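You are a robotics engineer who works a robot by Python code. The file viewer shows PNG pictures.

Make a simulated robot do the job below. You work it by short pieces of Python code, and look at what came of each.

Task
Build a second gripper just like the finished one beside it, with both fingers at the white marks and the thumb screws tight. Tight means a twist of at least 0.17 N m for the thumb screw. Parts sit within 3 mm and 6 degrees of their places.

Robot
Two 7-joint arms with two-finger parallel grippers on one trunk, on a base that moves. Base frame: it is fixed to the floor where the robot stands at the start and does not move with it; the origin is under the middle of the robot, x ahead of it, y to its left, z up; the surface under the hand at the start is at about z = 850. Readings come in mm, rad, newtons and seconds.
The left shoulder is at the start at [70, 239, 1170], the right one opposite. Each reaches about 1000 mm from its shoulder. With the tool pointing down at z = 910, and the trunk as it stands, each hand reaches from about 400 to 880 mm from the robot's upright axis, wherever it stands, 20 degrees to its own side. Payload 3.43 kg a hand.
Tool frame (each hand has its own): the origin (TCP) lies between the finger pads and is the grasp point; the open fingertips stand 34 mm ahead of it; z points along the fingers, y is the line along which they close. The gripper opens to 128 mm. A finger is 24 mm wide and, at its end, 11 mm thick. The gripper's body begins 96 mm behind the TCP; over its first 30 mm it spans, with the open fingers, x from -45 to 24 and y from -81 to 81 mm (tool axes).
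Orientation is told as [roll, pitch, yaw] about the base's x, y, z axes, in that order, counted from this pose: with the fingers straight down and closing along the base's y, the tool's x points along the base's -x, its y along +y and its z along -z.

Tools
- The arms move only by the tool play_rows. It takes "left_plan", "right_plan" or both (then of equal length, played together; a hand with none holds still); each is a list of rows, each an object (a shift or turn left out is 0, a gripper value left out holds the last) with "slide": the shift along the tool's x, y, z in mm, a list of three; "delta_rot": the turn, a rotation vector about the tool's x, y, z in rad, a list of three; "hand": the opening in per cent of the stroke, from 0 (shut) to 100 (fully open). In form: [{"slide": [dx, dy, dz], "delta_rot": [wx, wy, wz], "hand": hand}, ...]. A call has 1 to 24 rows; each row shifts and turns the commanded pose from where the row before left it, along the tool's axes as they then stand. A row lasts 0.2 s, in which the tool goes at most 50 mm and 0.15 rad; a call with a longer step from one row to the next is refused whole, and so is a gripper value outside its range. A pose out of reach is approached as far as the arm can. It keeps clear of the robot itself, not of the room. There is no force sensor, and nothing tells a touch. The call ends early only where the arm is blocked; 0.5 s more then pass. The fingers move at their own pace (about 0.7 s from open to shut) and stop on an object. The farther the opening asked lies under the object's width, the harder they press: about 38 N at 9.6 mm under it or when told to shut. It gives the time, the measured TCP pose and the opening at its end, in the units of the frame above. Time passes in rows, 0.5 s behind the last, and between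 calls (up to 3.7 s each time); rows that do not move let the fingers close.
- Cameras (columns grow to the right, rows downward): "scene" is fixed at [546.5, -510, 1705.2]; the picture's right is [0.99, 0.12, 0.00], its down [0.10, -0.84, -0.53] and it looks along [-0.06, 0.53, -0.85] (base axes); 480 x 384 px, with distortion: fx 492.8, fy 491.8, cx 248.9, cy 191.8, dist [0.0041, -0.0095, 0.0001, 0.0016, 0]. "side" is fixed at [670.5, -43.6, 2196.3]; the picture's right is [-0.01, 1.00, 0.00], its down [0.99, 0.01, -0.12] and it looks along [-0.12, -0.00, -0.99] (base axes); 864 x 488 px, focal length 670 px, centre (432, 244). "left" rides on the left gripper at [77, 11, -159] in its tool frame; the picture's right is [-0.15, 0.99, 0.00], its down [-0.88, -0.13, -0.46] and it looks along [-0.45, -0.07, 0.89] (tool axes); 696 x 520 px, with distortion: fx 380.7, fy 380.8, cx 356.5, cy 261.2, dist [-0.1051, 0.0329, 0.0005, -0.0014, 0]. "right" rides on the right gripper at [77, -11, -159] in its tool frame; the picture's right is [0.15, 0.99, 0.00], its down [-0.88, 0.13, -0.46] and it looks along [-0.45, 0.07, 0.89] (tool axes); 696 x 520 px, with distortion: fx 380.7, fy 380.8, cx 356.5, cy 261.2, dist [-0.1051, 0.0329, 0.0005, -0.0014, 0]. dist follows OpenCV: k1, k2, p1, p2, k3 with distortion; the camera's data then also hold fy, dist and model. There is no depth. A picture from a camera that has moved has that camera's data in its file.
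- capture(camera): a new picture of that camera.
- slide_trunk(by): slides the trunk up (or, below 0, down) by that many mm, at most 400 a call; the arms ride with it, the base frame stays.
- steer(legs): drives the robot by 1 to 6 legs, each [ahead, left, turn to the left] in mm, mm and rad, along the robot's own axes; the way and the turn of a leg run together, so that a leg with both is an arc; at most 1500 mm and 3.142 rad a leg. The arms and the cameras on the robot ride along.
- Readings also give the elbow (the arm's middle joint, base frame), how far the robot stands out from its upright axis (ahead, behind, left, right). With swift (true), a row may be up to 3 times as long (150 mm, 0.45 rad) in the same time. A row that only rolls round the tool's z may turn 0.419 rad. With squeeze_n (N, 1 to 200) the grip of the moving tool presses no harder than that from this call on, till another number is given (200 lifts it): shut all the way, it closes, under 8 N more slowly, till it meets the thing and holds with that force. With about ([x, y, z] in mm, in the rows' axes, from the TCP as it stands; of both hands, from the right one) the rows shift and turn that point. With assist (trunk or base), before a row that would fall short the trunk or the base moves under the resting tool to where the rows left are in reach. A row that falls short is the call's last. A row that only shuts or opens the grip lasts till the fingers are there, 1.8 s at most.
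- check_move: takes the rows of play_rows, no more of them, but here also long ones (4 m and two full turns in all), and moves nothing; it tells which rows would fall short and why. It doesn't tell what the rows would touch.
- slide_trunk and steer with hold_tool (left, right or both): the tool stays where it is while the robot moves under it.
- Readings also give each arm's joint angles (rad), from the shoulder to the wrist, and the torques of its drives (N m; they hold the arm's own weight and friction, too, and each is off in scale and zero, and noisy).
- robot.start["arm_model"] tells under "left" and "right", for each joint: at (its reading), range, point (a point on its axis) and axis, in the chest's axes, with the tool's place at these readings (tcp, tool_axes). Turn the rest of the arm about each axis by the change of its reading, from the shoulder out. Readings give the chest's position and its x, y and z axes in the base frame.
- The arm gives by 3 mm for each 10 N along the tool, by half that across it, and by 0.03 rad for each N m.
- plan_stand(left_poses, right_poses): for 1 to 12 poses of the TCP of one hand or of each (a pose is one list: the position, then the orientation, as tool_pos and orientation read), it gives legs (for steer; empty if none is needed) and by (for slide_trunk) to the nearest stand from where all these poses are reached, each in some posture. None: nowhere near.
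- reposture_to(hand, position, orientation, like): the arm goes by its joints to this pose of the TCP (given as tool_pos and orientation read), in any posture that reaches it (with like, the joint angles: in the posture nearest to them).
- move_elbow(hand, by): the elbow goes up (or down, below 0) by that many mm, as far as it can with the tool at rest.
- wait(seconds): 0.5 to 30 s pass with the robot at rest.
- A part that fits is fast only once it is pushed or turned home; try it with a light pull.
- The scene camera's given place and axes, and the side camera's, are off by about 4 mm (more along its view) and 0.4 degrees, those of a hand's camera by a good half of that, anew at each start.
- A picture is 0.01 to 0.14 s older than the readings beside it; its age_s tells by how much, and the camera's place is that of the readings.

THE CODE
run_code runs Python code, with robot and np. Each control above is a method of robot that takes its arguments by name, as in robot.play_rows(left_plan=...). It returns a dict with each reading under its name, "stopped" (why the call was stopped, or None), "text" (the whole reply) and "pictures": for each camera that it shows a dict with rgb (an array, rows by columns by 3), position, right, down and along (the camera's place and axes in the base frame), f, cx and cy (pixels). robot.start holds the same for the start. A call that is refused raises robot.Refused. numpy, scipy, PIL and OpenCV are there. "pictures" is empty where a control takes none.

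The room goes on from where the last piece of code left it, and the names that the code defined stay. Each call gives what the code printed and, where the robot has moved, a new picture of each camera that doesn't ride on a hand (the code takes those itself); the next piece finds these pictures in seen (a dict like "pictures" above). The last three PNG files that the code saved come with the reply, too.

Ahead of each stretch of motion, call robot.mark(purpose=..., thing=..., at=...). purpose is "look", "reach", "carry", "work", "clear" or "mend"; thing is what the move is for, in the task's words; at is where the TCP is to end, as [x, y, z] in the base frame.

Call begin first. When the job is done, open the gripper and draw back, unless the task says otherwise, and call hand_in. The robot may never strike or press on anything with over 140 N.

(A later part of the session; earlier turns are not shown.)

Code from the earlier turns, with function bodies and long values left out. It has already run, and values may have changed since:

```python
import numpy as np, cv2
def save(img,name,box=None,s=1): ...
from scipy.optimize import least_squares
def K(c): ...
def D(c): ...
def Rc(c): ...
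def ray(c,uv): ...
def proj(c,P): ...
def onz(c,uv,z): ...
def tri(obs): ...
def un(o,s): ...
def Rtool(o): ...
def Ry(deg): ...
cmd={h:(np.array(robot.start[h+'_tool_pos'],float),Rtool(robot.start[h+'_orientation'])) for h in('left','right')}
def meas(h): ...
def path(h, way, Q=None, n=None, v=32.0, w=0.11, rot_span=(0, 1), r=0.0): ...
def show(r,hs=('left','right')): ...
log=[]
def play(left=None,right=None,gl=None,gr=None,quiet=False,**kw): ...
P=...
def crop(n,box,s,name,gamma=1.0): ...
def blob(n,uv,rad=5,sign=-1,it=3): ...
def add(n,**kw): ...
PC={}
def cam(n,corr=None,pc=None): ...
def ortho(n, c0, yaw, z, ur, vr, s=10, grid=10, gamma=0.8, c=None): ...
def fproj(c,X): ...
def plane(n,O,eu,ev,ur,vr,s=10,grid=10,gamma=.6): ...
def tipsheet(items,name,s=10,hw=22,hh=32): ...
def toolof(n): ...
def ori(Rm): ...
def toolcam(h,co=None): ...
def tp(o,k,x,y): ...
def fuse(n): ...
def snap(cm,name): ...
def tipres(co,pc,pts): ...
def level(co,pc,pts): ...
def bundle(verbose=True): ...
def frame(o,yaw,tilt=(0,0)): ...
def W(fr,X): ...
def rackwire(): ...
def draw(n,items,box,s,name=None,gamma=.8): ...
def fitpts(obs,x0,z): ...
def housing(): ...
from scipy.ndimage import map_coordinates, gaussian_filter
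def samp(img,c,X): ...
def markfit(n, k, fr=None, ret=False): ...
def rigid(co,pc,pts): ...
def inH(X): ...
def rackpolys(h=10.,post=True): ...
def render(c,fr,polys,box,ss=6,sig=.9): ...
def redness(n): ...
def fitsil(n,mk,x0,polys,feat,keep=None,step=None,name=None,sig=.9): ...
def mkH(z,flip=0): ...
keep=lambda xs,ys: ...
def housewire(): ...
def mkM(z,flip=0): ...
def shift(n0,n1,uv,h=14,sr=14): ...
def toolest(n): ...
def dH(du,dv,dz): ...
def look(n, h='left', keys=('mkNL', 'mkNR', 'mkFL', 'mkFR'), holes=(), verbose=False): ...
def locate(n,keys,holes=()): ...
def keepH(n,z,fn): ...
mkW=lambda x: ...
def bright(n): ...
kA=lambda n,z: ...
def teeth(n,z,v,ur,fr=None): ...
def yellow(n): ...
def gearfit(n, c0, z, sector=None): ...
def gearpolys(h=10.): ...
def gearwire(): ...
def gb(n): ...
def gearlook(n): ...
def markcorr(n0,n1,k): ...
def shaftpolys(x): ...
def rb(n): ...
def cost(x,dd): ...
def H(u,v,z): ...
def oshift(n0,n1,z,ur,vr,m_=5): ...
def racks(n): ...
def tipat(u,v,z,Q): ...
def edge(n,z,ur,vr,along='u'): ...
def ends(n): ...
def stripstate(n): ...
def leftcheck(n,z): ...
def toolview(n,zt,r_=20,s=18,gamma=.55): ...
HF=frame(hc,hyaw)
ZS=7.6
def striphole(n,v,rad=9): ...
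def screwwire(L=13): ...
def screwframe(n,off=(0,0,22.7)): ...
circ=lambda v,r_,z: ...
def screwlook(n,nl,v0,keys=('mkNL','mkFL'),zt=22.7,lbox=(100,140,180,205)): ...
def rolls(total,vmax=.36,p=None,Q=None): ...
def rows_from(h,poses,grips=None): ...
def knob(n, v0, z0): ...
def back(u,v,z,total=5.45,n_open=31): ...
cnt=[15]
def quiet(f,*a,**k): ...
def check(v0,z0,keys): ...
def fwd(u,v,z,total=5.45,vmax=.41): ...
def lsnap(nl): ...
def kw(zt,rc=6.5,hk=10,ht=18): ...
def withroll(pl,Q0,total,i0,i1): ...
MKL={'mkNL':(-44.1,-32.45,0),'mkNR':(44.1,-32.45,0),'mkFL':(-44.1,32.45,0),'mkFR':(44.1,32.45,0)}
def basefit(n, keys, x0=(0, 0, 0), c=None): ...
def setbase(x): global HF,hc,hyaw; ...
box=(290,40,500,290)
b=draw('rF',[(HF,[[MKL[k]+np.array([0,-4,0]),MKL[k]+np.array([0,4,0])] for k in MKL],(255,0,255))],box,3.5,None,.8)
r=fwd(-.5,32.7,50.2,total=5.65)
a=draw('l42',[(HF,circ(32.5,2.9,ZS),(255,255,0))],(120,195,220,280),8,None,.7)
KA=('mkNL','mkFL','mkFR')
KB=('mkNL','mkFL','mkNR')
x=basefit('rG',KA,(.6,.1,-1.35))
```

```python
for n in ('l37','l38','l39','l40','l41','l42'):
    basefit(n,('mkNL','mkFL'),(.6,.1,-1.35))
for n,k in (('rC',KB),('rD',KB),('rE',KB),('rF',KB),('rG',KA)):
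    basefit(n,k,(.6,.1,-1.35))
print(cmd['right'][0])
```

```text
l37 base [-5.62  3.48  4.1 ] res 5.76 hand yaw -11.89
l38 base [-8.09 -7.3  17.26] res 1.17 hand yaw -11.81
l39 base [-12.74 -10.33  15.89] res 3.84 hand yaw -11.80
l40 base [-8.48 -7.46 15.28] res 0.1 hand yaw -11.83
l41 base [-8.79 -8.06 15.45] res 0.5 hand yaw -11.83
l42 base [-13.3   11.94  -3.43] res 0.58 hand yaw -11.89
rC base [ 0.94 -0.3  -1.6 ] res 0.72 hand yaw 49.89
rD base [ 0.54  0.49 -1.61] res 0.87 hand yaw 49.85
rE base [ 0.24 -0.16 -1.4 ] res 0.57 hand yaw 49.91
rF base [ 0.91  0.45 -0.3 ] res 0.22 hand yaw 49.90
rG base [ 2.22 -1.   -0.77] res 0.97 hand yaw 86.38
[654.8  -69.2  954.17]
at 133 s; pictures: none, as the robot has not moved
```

```python
from scipy.ndimage import map_coordinates
def flow(n0,n1,box):
    x0,y0,x1,y1=box;g0=gaussian_filter(P[n0]['rgb'].astype(float),(.8,.8,0));g1=gaussian_filter(P[n1]['rgb'].astype(float),(.8,.8,0))
    Y,X=np.mgrid[y0:y1,x0:x1].astype(float)
    def f(x):
        return np.concatenate([(map_coordinates(g1[...,k],[Y+x[1],X+x[0]],order=3,prefilter=False)*x[2]+x[3+k]-map_coordinates(g0[...,k],[Y,X],order=3,prefilter=False)).ravel() for k in range(3)])
    s=least_squares(f,[0,0,1,0,0,0],loss='soft_l1',f_scale=3,diff_step=None);return s.x[:2].round(2)
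for n in ('l39','l40','l41','l42'):
    print(n,'near corner',flow('l38',n,(190,140,245,175)),'far corner',flow('l38',n,(205,218,260,250)),'board',flow('l38',n,(480,300,530,340)))
c=cam('l42');print('px per mm u,v at far corner',fproj(c,H(61,40,0))-fproj(c,H(60,40,0)),fproj(c,H(60,41,0))-fproj(c,H(60,40,0)))
save(np.hstack([draw(n,[],(90,120,280,290),4,None,.8) for n in ('l38','l42')]),'a.png')
```

```text
l39 near corner [-0.55  0.39] far corner [-0.85  0.37] board [-0.3   0.07]
l40 near corner [-0.3   0.39] far corner [-0.35  0.48] board [ 0.16 -0.01]
l41 near corner [-0.93 -0.29] far corner [0.04 0.08] board [-0.47  0.08]
l42 near corner [0.16 0.35] far corner [1.24 0.12] board [ 0.56 -0.09]
px per mm u,v at far corner [[0.89 0.05]] [[0.3  1.03]]
at 133 s; pictures: a.png
```

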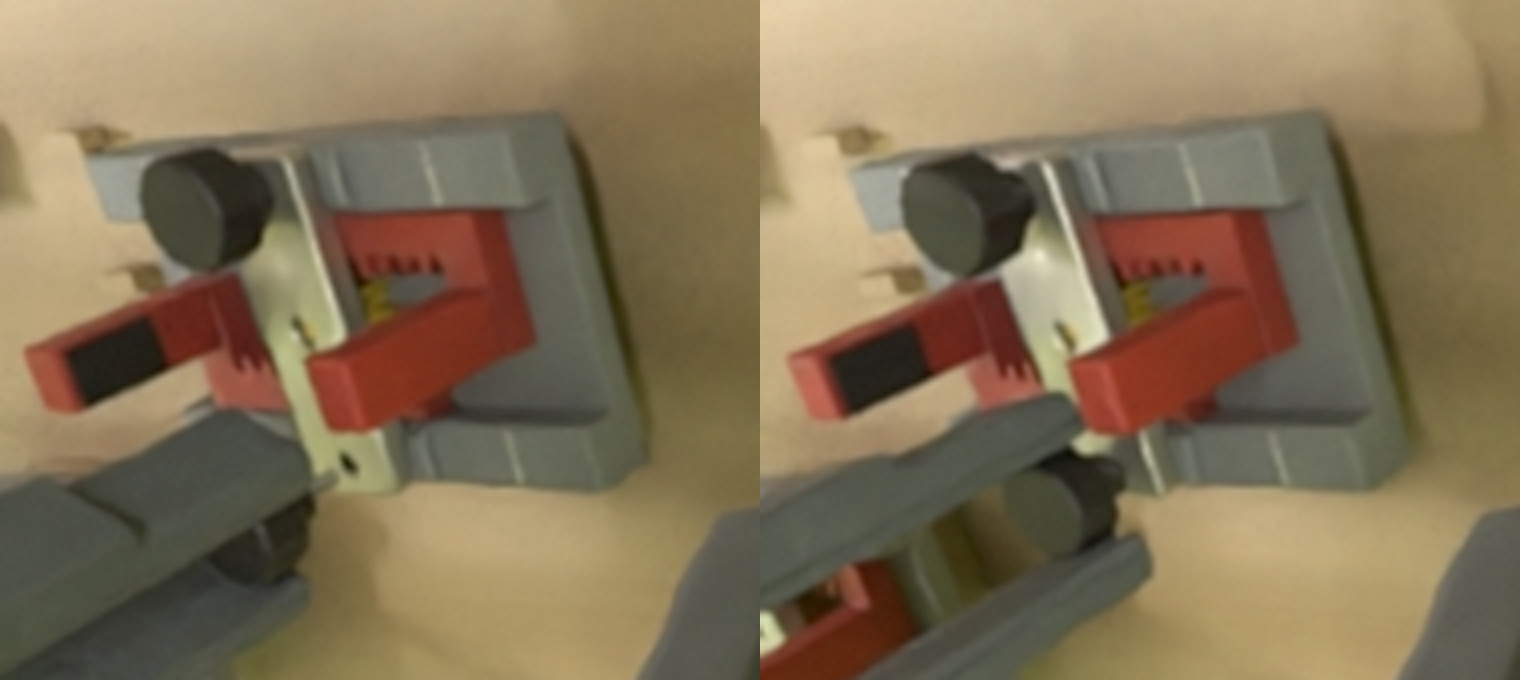

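```python
setbase((1.4,0,-.6));print(inH(cmd['right'][0]))
U,V=-.4,33.0
r=back(U,V,49.2);check(32.5,30.,KB)
r=fwd(U,V,48.7);z,n=check(32.5,29.5,KA)
save(P[n]['rgb'],'a.png',(230,60,530,340),3)
```

```text
[-1.73 32.8  50.2 ]
right t 138.0 pos [655.3 -68.7 954.9] ori [-0.23  0.   38.56] w 23.8 err [ 0.01 -0.75  1.73] rerr [-0.18 -0.14  0.  ] 
  q [ 1.61  0.36 -1.55  1.51 -1.54  1.6  -2.66] tau [21.71 -0.31  5.05  0.05  0.13 -0.16  0.12]
r25 knob top 29.84 side -0.07 flat angle -2.6 rms 0.10
   t 138.0 tcp [-0.22 32.33 50.87] cmd [-0.4 33.  49.2] w 23.8 j7 -2.663 tau [21.71 -0.31  5.05  0.05  0.13 -0.16  0.12] None
r26 knob top 31.35 side -0.22 flat angle -2.9 rms 0.40
   t 141.7 tcp [-0.69 32.82 52.99] cmd [-0.4 33.  48.7] w 23.8 j7 2.78 tau [21.66 -0.99  5.42 -0.38  0.45 -0.4   0.15] None
at 142 s; pictures: scene, side, a.png
```

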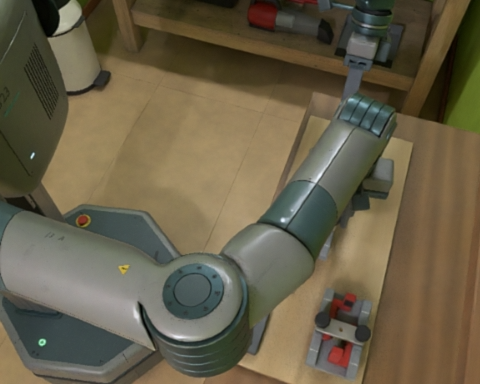

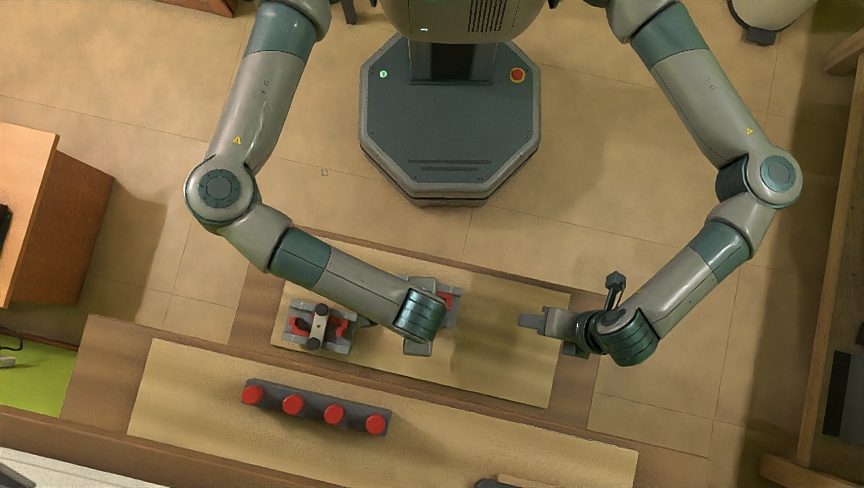

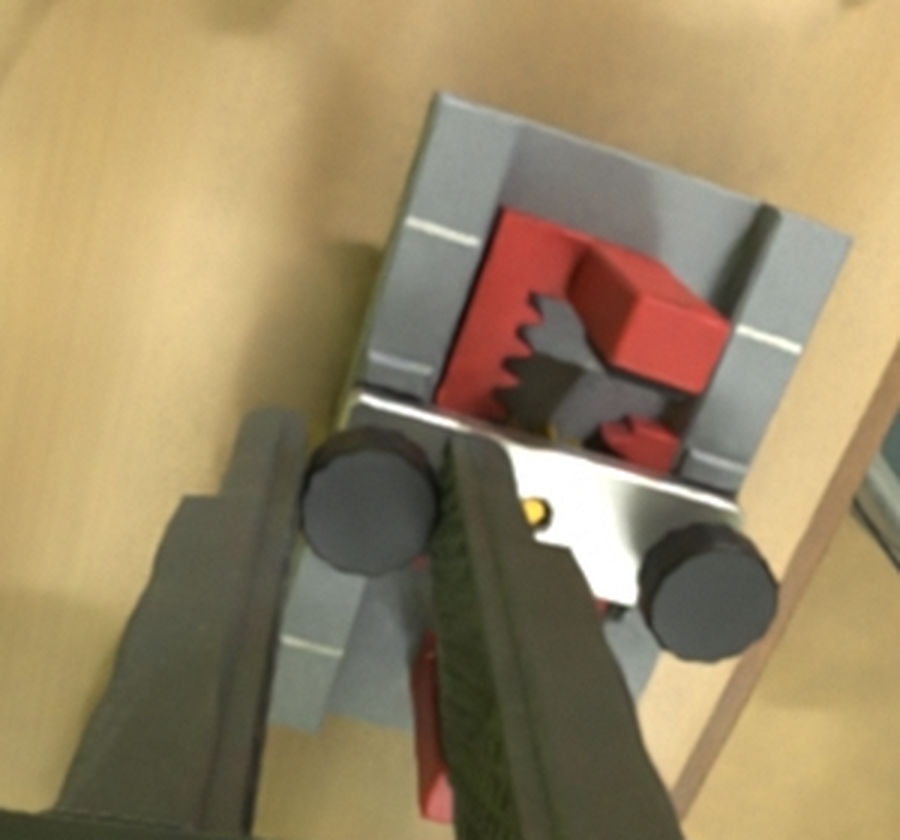

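```python
for r in log[-4:]:
    print(r['clock'],np.round(inH(r['right_tool_pos']),1),r['right_joint angles'],r['right_joint torques'])
for n,k in (('rE',KB),('rF',KB),('rG',KA),('r25',KB),('r26',KA)):
    uv=np.array([markfit(n,kk) for kk in k]);print(n,PC[n].round(2),uv.round(2).tolist(),[np.linalg.norm(uv[i]-uv[j]).round(2) for i,j in((0,1),(0,2),(1,2))])
save(np.hstack([toolview(n,22) for n in ('r25','r26')]),'a.png')
lsnap('l43')
save(np.hstack([draw(n,[],(140,215,200,270),13,None,.7) for n in ('l42','l43')]),'b.png')
```

```text
129.2 [-2.2 31.5 54.5] [1.63, 0.372, -1.566, 1.52, -1.52, 1.593, -2.864] [19.86, -0.26, 4.03, 0.04, -0.04, 0.35, 0.14]
132.9 [-1.5 31.3 52.6] [1.71, 0.358, -1.702, 1.511, -1.442, 1.501, 2.773] [19.16, -1.65, 3.5, -0.01, 0.08, -0.86, 0.19]
138.0 [-1.1 33.2 50.9] [1.611, 0.365, -1.553, 1.515, -1.541, 1.604, -2.663] [21.71, -0.31, 5.05, 0.05, 0.13, -0.16, 0.12]
141.7 [ 0.5 31.7 50.7] [1.726, 0.356, -1.719, 1.511, -1.426, 1.489, 2.78] [21.66, -0.99, 5.42, -0.38, 0.45, -0.4, 0.15]
rE [-0.24  0.55 -0.71  0.03  0.    0.02] [[440.59, 98.03], [327.5, 135.33], [471.29, 239.67]] [np.float64(119.09), np.float64(144.93), np.float64(177.66)]
rF [ 0.68 -0.37 -0.49 -0.05  0.02 -0.23] [[440.84, 97.86], [325.72, 138.05], [474.7, 241.22]] [np.float64(121.94), np.float64(147.3), np.float64(181.22)]
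rG [-0.25  0.27 -1.31 -0.   -0.02 -0.01] [[480.24, 173.65], [377.73, 138.17], [332.39, 273.55]] [np.float64(108.48), np.float64(178.44), np.float64(142.77)]
r25 [ 0.82 -0.08 -0.77 -0.05  0.08 -0.32] [[417.58, 79.29], [311.16, 144.45], [485.51, 218.81]] [np.float64(124.78), np.float64(155.18), np.float64(189.55)]
r26 [-0.9   0.1  -3.16 -0.18 -0.03 -0.37] [[482.05, 171.13], [377.13, 136.81], [333.42, 275.04]] [np.float64(110.39), np.float64(181.35), np.float64(144.98)]
at 142 s; pictures: a.png, b.png
```

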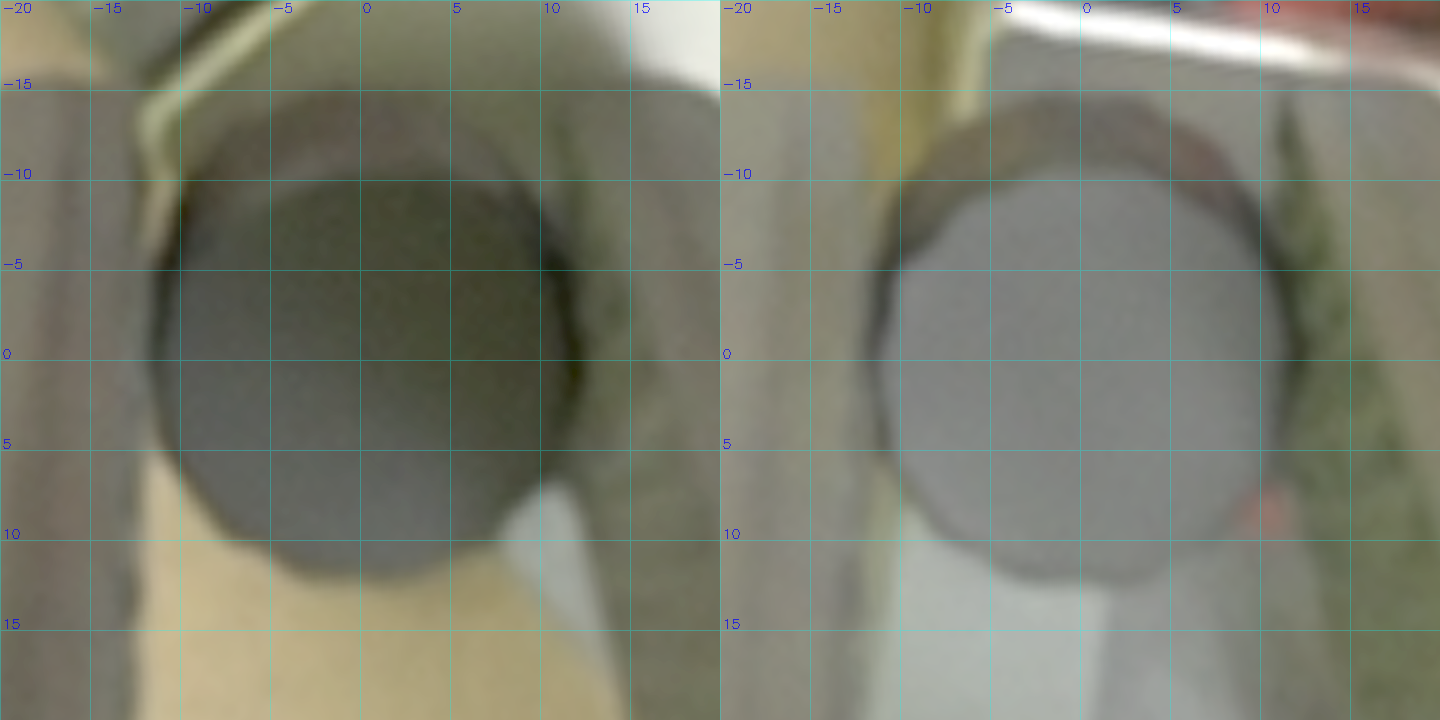

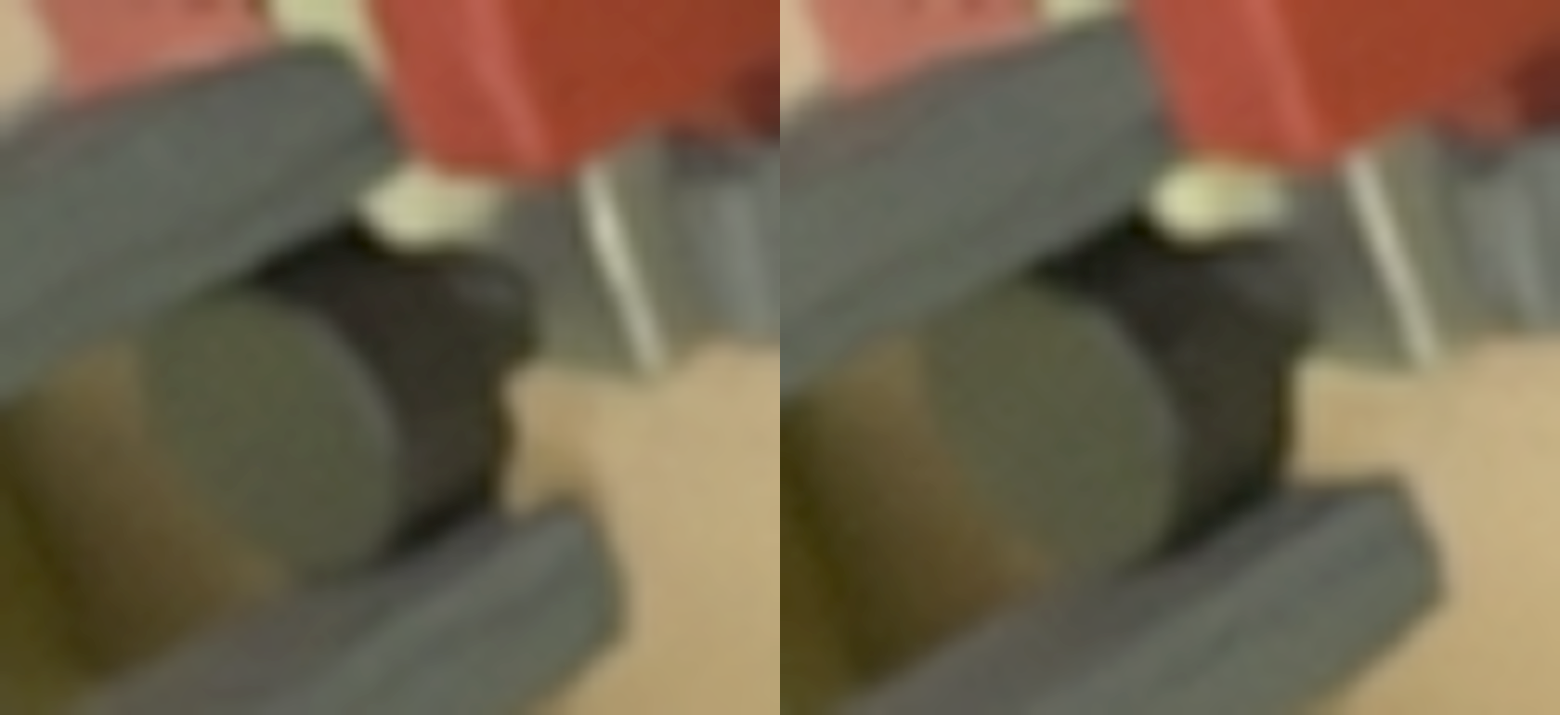

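```python
locate('r26',KA)
r=back(U,V,48.4);check(32.5,29.5,KB)
r=fwd(U,V,48.0);z,n=check(32.5,29.,KA)
print(np.round(inH(r['right_tool_pos']),1))
uv=np.array([markfit(n,kk) for kk in KA]);print(n,PC[n].round(2),[np.linalg.norm(uv[i]-uv[j]).round(2) for i,j in((0,1),(0,2),(1,2))])
lsnap('l44')
save(np.hstack([draw(n_,[],(140,215,200,270),13,None,.7) for n_ in ('l43','l44')]),'b.png')
save(P[n]['rgb'],'a.png',(230,60,530,340),3)
```

```text
r26 pc [-0.9   0.1  -3.16 -0.18 -0.03 -0.37] res [ 1.97  0.96 -1.39  0.12 -0.63 -1.21] tool [655.05 -68.19 956.96] inH [-0.69 32.82 52.99] [ 0.25  0.39 85.65]
right t 146.9 pos [654.  -68.9 953.6] ori [-0.23 -0.06 38.79] w 23.9 err [-1.29 -0.95  1.23] rerr [-0.14 -0.19  0.23] 
  q [ 1.61  0.37 -1.55  1.52 -1.54  1.6  -2.67] tau [20.54  0.45  4.29  0.96 -0.19  0.9   0.18]
r27 knob top 29.49 side 0.03 flat angle -8.3 rms 0.09
   t 146.9 tcp [-0.46 32.16 49.76] cmd [-0.4 33.  48.4] w 23.9 j7 -2.665 tau [20.54  0.45  4.29  0.96 -0.19  0.9   0.18] None
r28 knob top 29.33 side -0.65 flat angle -10.2 rms 0.52
   t 150.6 tcp [-0.39 32.95 49.61] cmd [-0.4 33.  48. ] w 23.9 j7 2.775 tau [22.9   0.19  4.63 -0.75 -0.02  0.15  0.16] None
[ 0.1 31.9 49.7]
r28 [-0.21 -0.73 -0.91 -0.12  0.07 -0.28] [np.float64(115.12), np.float64(184.54), np.float64(145.49)]
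at 151 s; pictures: scene, side, b.png, a.png
```

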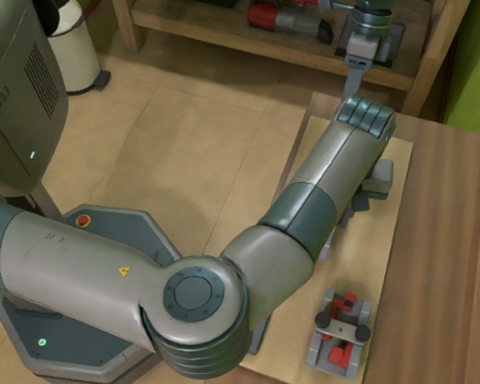

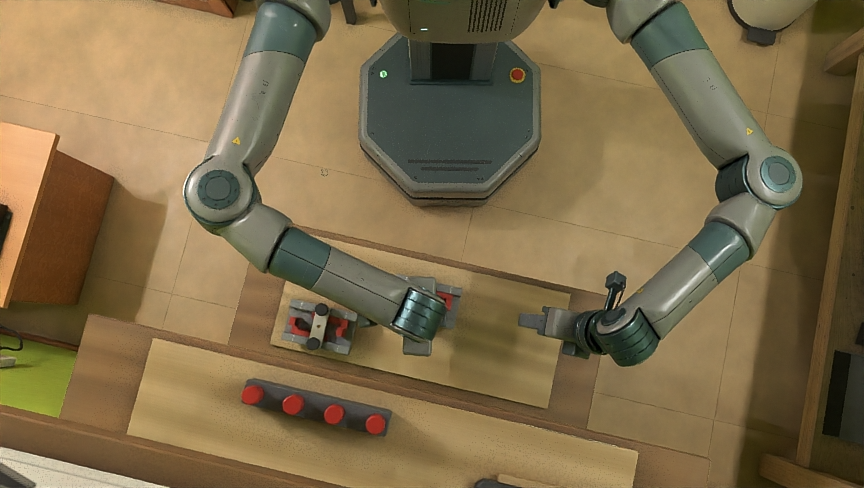

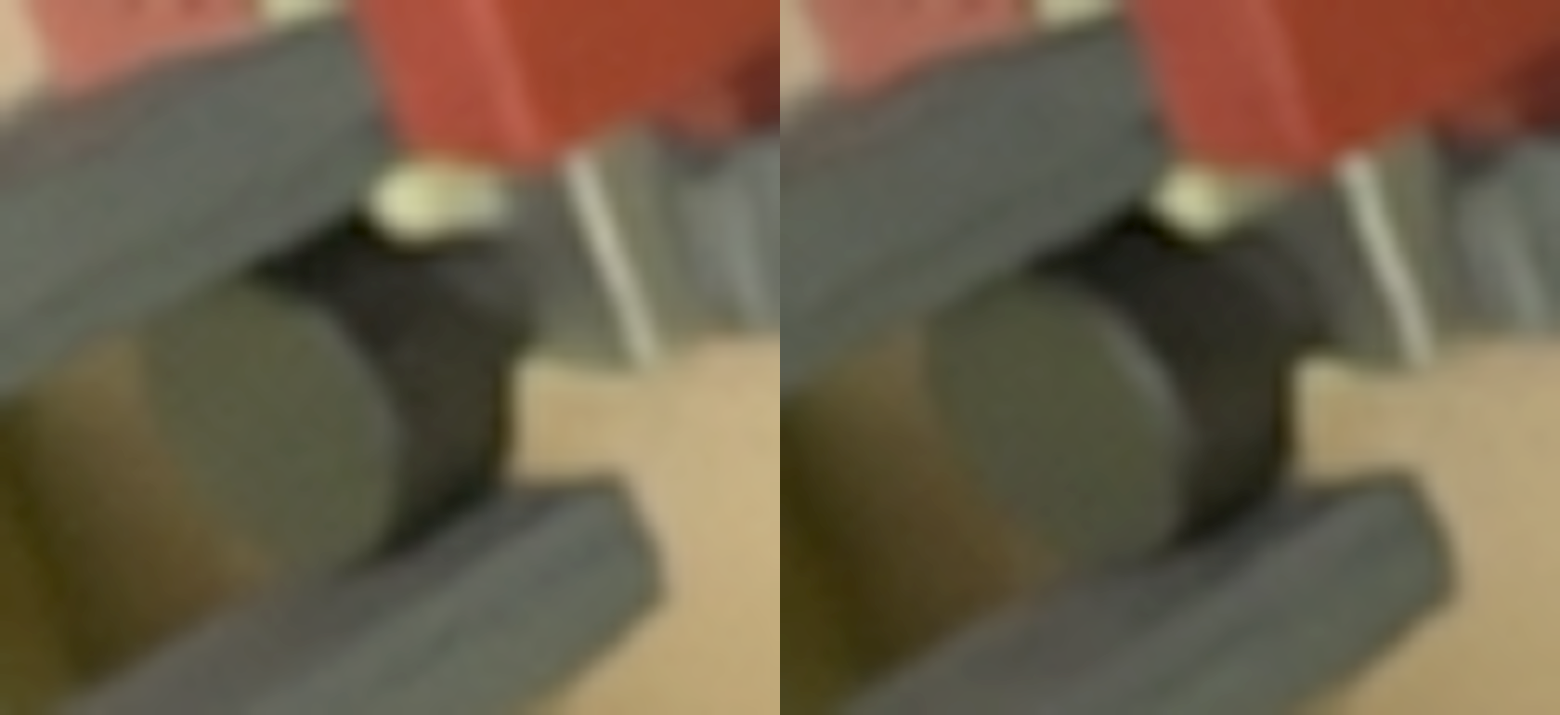

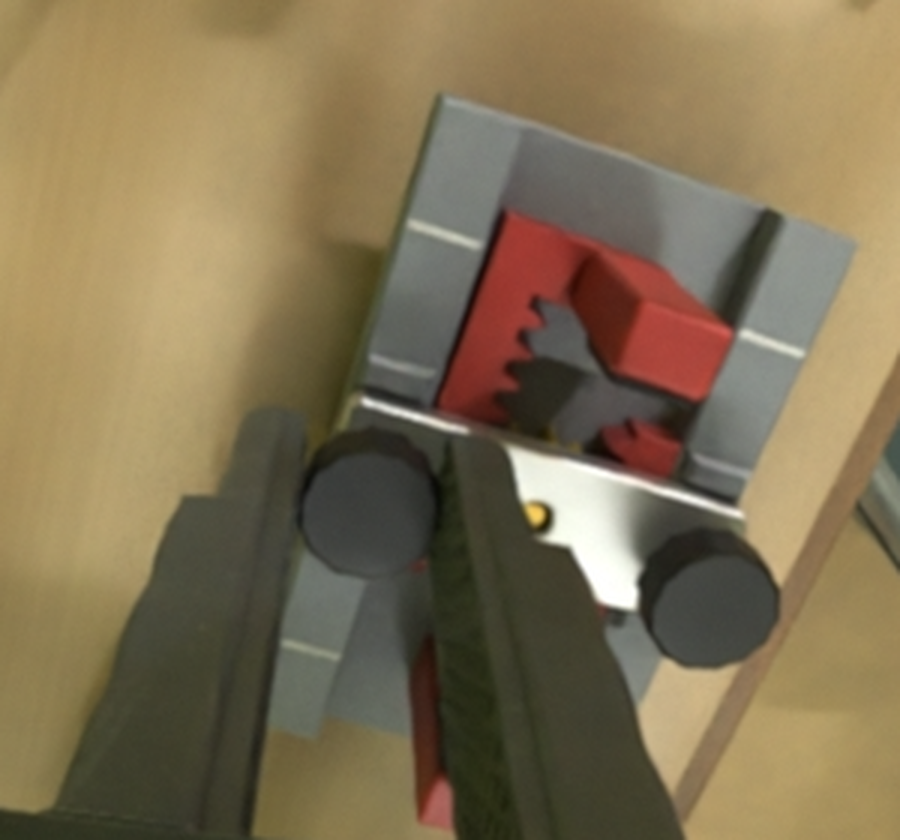

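```python
r=back(U,V,47.9,total=5.62);check(32.5,29.,KB)
r=fwd(U,V,47.4,total=5.6);z,n=check(32.5,28.5,('mkFL','mkFR'))
print(np.round(inH(r['right_tool_pos']),1))
lsnap('l45')
save(np.hstack([draw(n_,[],(140,215,200,270),13,None,.7) for n_ in ('l44','l45')]),'b.png')
save(np.hstack([toolview('r%d'%(cnt[0]-k),21) for k in (1,0)]),'a.png')
```

```text
right t 155.4 pos [653.3 -68.2 951.9] ori [ 0.11  0.06 48.47] w 23.7 err [-1.99 -0.25  0.03] rerr [0.03 0.12 0.18] 
  q [ 1.61  0.37 -1.55  1.52 -1.53  1.6  -2.84] tau [21.53  0.47  4.8  -0.49 -0.45  0.51  0.17]
r29 knob top 28.99 side 0.10 flat angle 5.2 rms 0.11
   t 155.4 tcp [-1.03 31.91 48.67] cmd [-0.4 33.  47.9] w 23.7 j7 -2.838 tau [21.53  0.47  4.8  -0.49 -0.45  0.51  0.17] None
r30 knob top 27.59 side -1.08 flat angle -0.9 rms 0.52
   t 159.1 tcp [-0.98 33.47 47.76] cmd [-0.4 33.  47.4] w 23.7 j7 2.754 tau [22.11 -0.21  4.77 -0.97 -0.49  0.04  0.22] None
[-1.  31.2 47.4]
at 159 s; pictures: scene, side, b.png, a.png
```

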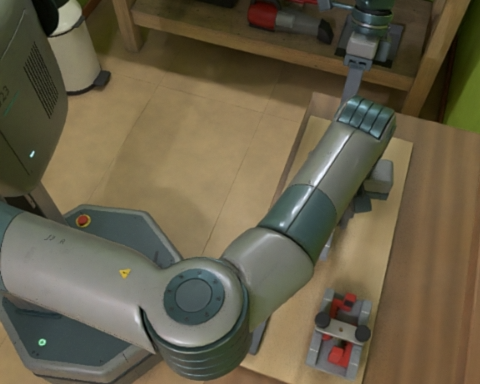

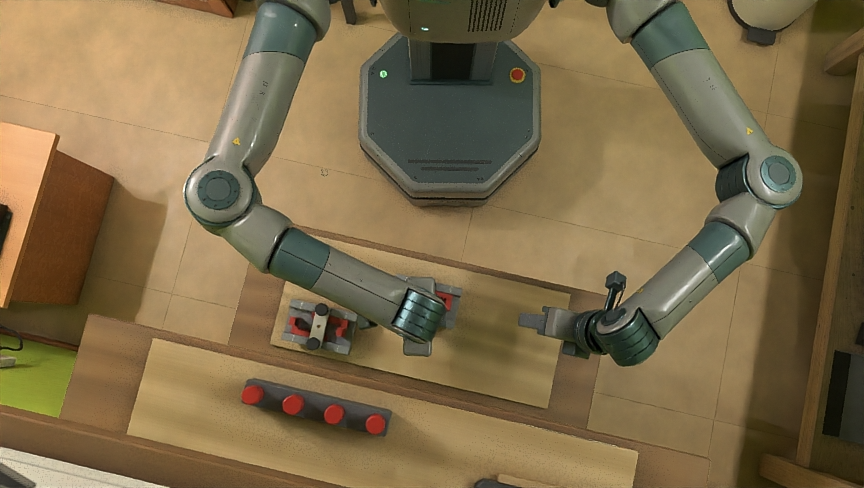

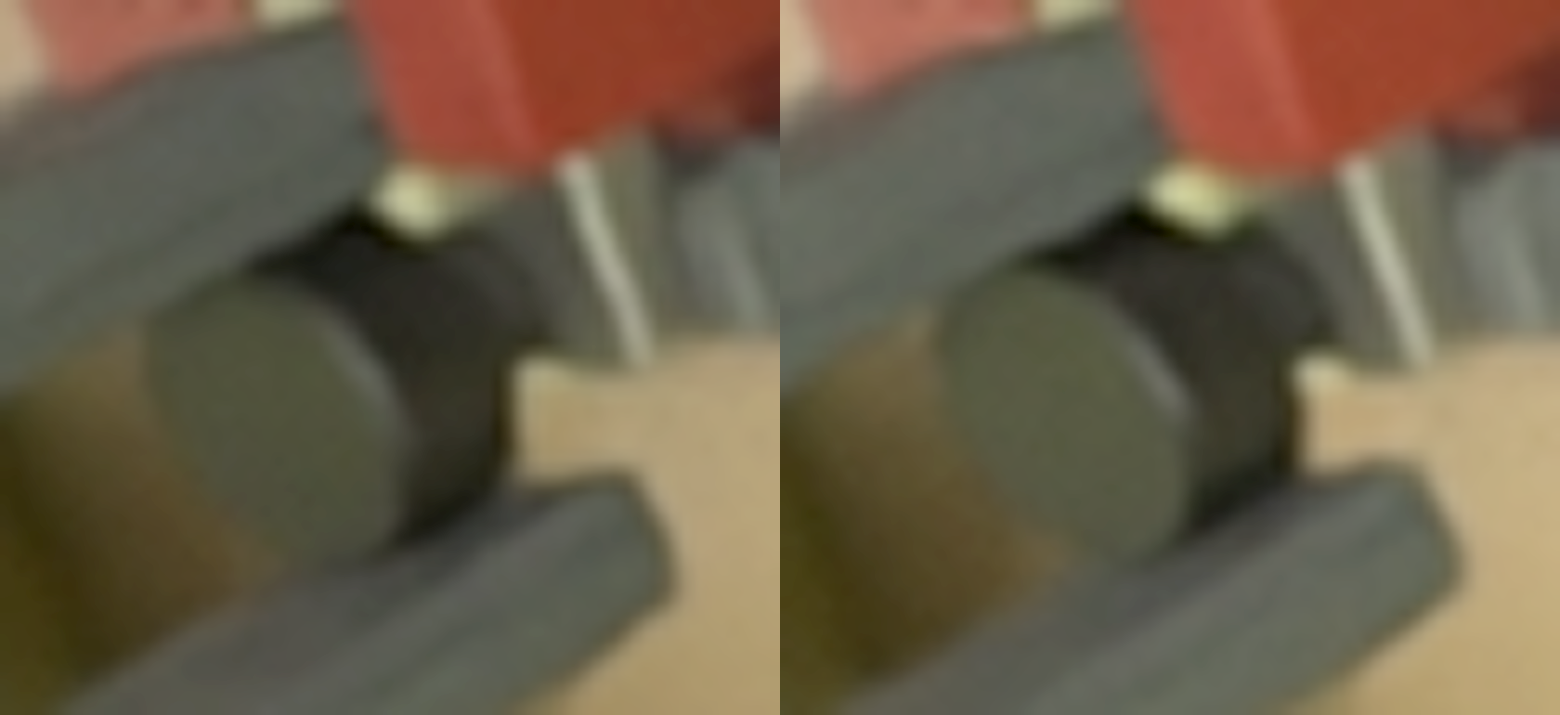

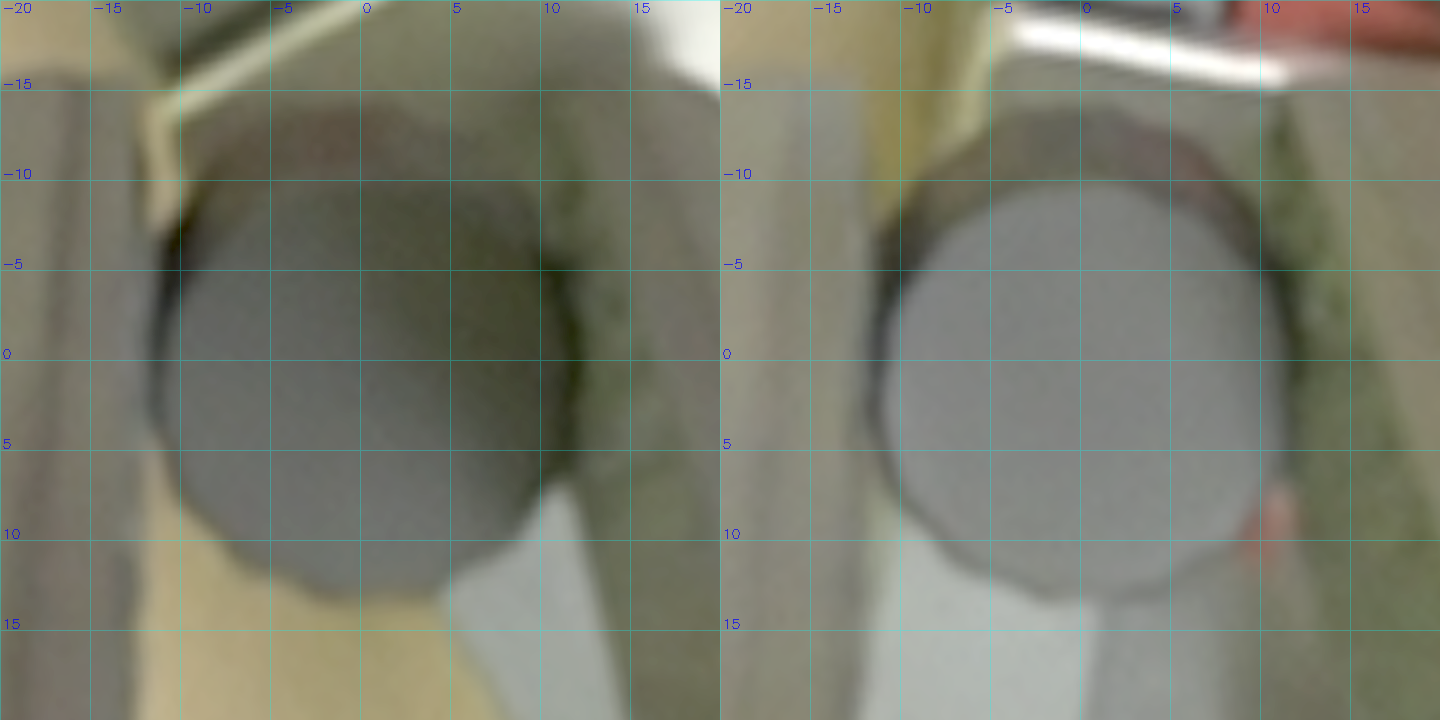

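```python
r=back(U,V,47.8,total=5.5);check(32.5,28.3,KB)
r=fwd(U,V,47.5,total=2.8,vmax=.38);show(r,['right'])
snap('right','rH');lsnap('l46')
save(np.hstack([toolview('r%d'%cnt[0],21),toolview('rH',21)]),'a.png')
save(P['rH']['rgb'],'b.png',(200,100,520,400),3)
```

```text
right t 164.1 pos [654.8 -68.5 954.3] ori [-0.23  0.06 42.8 ] w 23.7 err [-0.49 -0.55  2.53] rerr [-0.21 -0.11  0.23] 
  q [ 1.62  0.37 -1.56  1.52 -1.54  1.6  -2.74] tau [21.65  0.32  4.33 -0.23 -0.45  0.62  0.24]
r31 knob top 28.12 side 0.03 flat angle -2.9 rms 0.31
   t 164.1 tcp [-0.34 32.1  50.1 ] cmd [-0.4 33.  47.8] w 23.7 j7 -2.737 tau [21.65  0.32  4.33 -0.23 -0.45  0.62  0.24] None
right t 166.6 pos [654.5 -68.5 953.2] ori [  -0.06   -0.11 -117.74] w 23.7 err [-0.79 -0.55  1.73] rerr [-0.07  0.1   0.12] 
  q [ 1.66  0.36 -1.61  1.51 -1.49  1.56  0.06] tau [20.4  -0.29  4.78 -0.3  -0.64 -0.63  0.33]
at 167 s; pictures: scene, side, a.png, b.png
```

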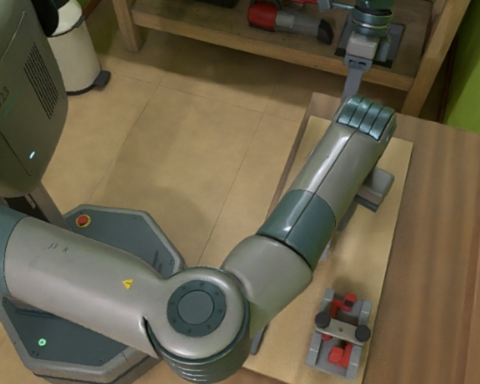

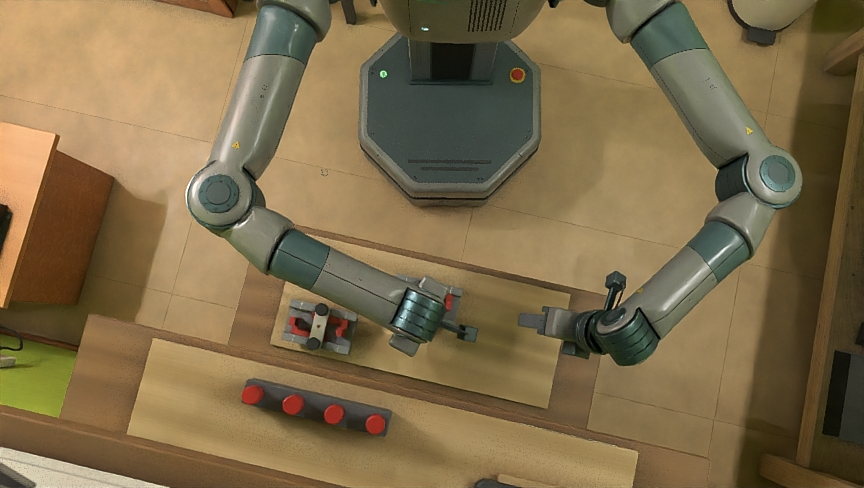

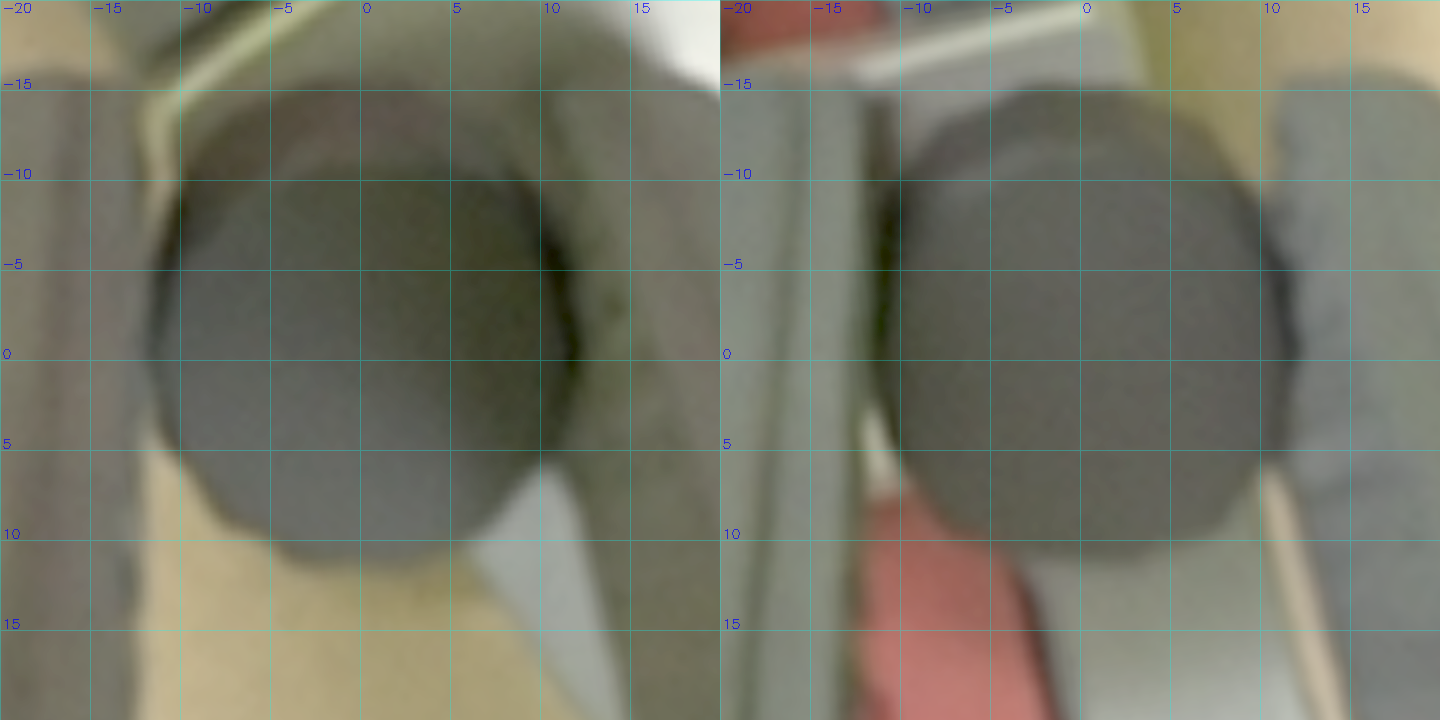

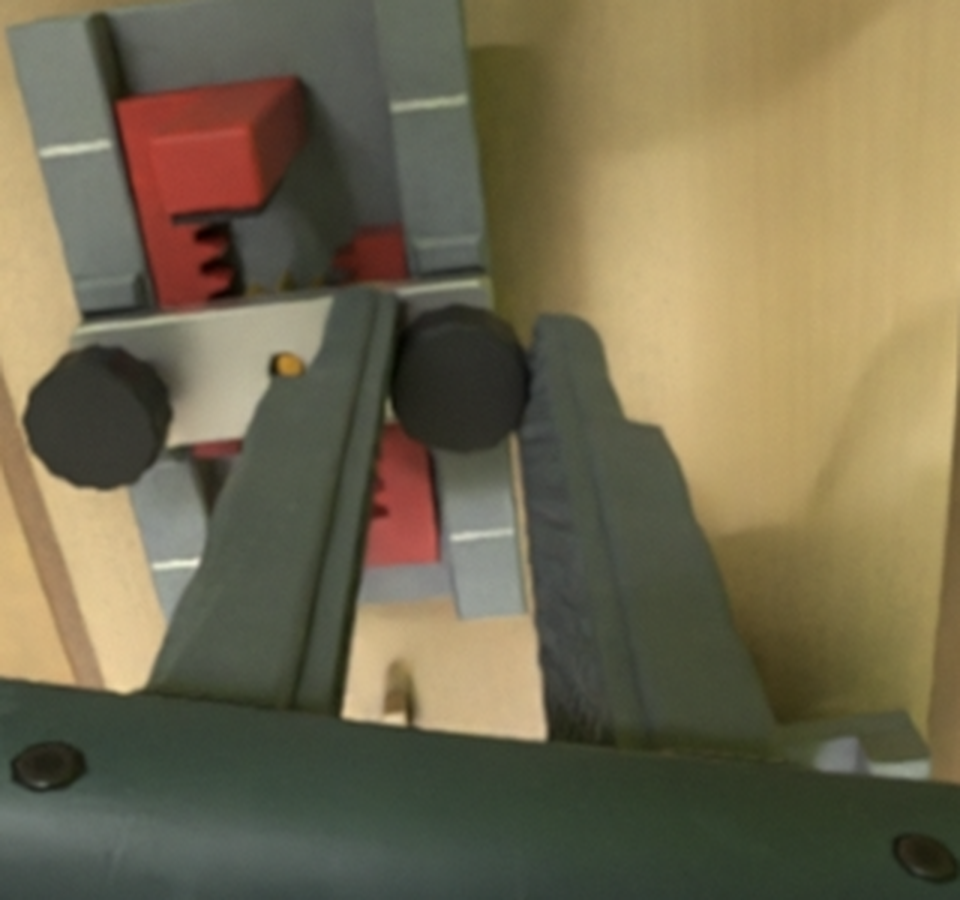

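```python
KC=('mkNR','mkFR','mkFL')
basefit('rH',KC,(1.4,0,-.6));locate('rH',KC);knob('rH',32.5,28.)
r=play(right=rolls(1.1,.3))
snap('right','rI');basefit('rI',KC,(1.4,0,-.6));locate('rI',KC);knob('rI',32.5,28.)
save(np.hstack([toolview('rH',21),toolview('rI',21)]),'a.png')
save(P['rI']['rgb'],'b.png',(200,100,520,400),3)
```

```text
rH base [-0.31 -0.52 -0.88] res 0.51 hand yaw -117.76
rH pc [ 0.24 -1.   -1.39 -0.13 -0.04  0.12] res [-0.37  0.05  0.03 -0.06  0.41 -0.11] tool [655.36 -66.99 953.78] inH [ 0.55 32.85 49.81] [  -0.08    0.02 -117.64]
rH knob top 27.88 side 0.31 flat angle 0.6 rms 0.69
right t 168.1 pos [654.6 -68.2 953.1] ori [  0.11  -0.11 179.22] w 23.7 err [-0.69 -0.25  1.63] rerr [-0.11  0.12  0.11] 
  q [ 1.66  0.36 -1.64  1.51 -1.49  1.54  1.16] tau [20.22 -1.23  4.56 -0.66 -0.47 -0.58  0.36]
rI base [ 1.25  0.66 -1.19] res 3.02 hand yaw 179.26
rI pc [-0.42 -0.09 -0.31  0.16 -0.01  0.24] res [ 1.69  2.35 -0.35 -2.55 -1.28  0.47] tool [654.44 -67.59 953.41] inH [-0.24 32.09 49.44] [  0.04  -0.26 179.48]
rI knob top 30.08 side 0.39 flat angle 1.6 rms 0.19
at 168 s; pictures: scene, side, a.png, b.png
```

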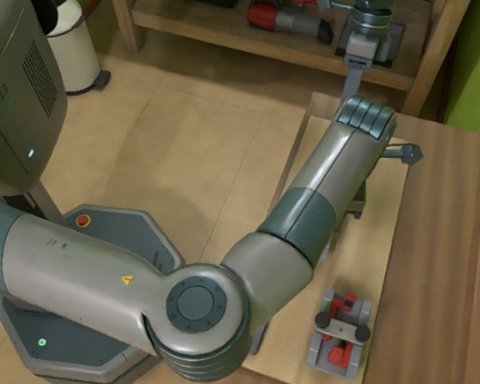

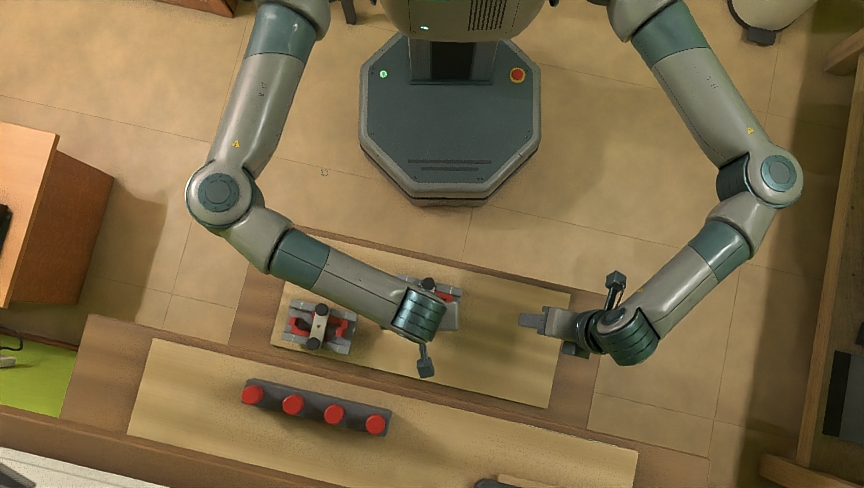

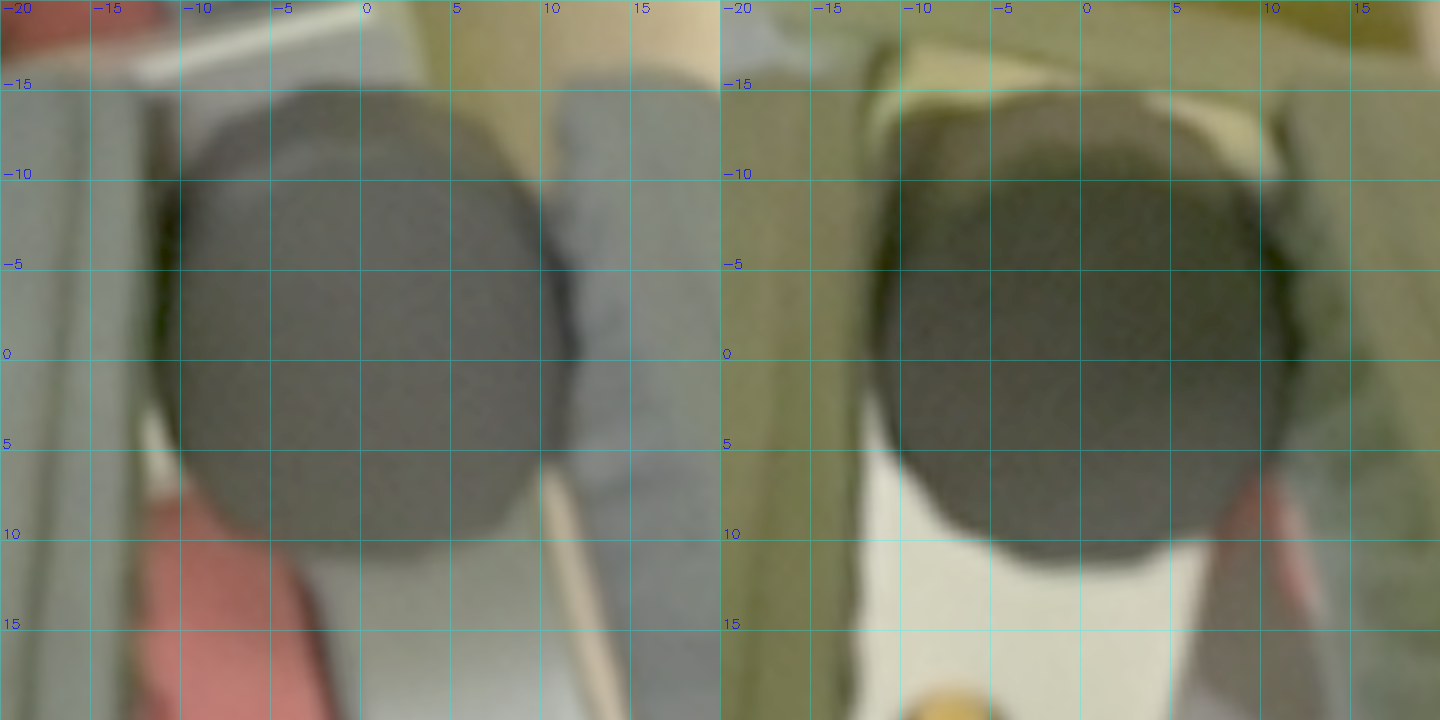

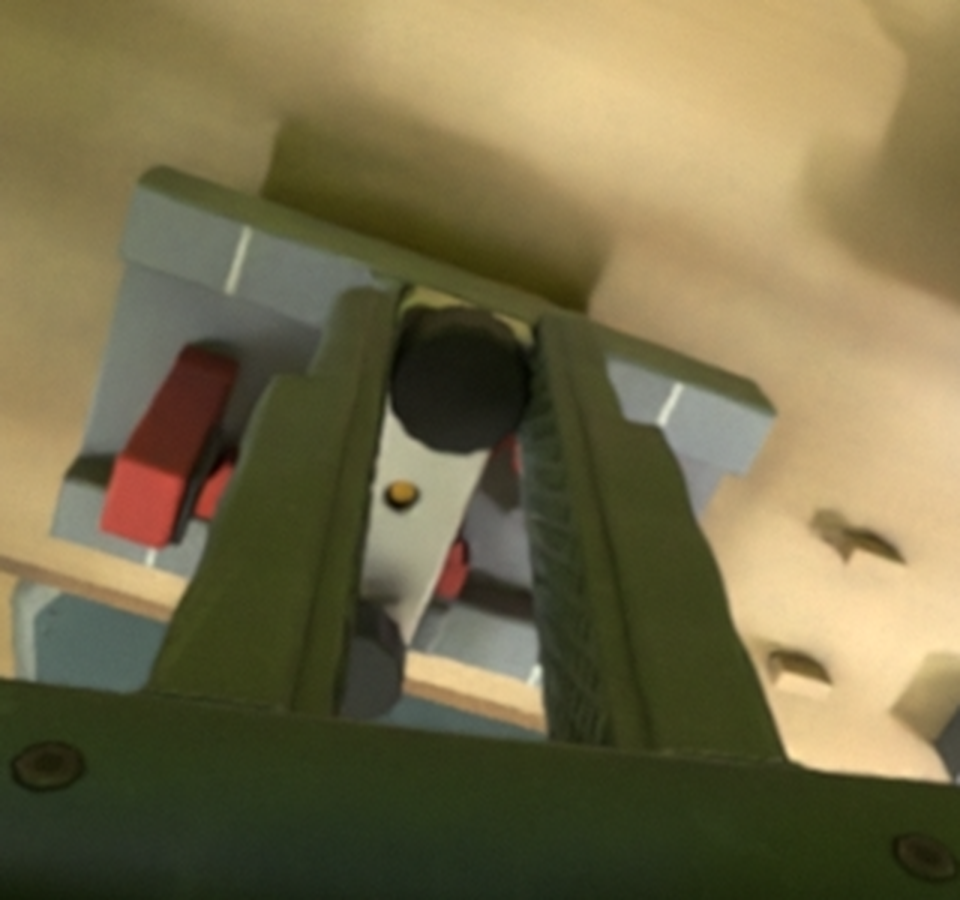

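```python
T=[]
for i in range(6):
    r=robot.capture(camera='right');T.append(r.get('right_joint torques'))
print(r['clock'],T)
print([ (round(r['right_joint angles'][6],1),r['right_joint torques'][6]) for r in log])
```

```text
Traceback (most recent call last):
  File "code95", line 4, in <module>
    print(r['clock'],T)
          ~^^^^^^^^^
KeyError: 'clock'
at 168 s; pictures: none, as the robot has not moved
```

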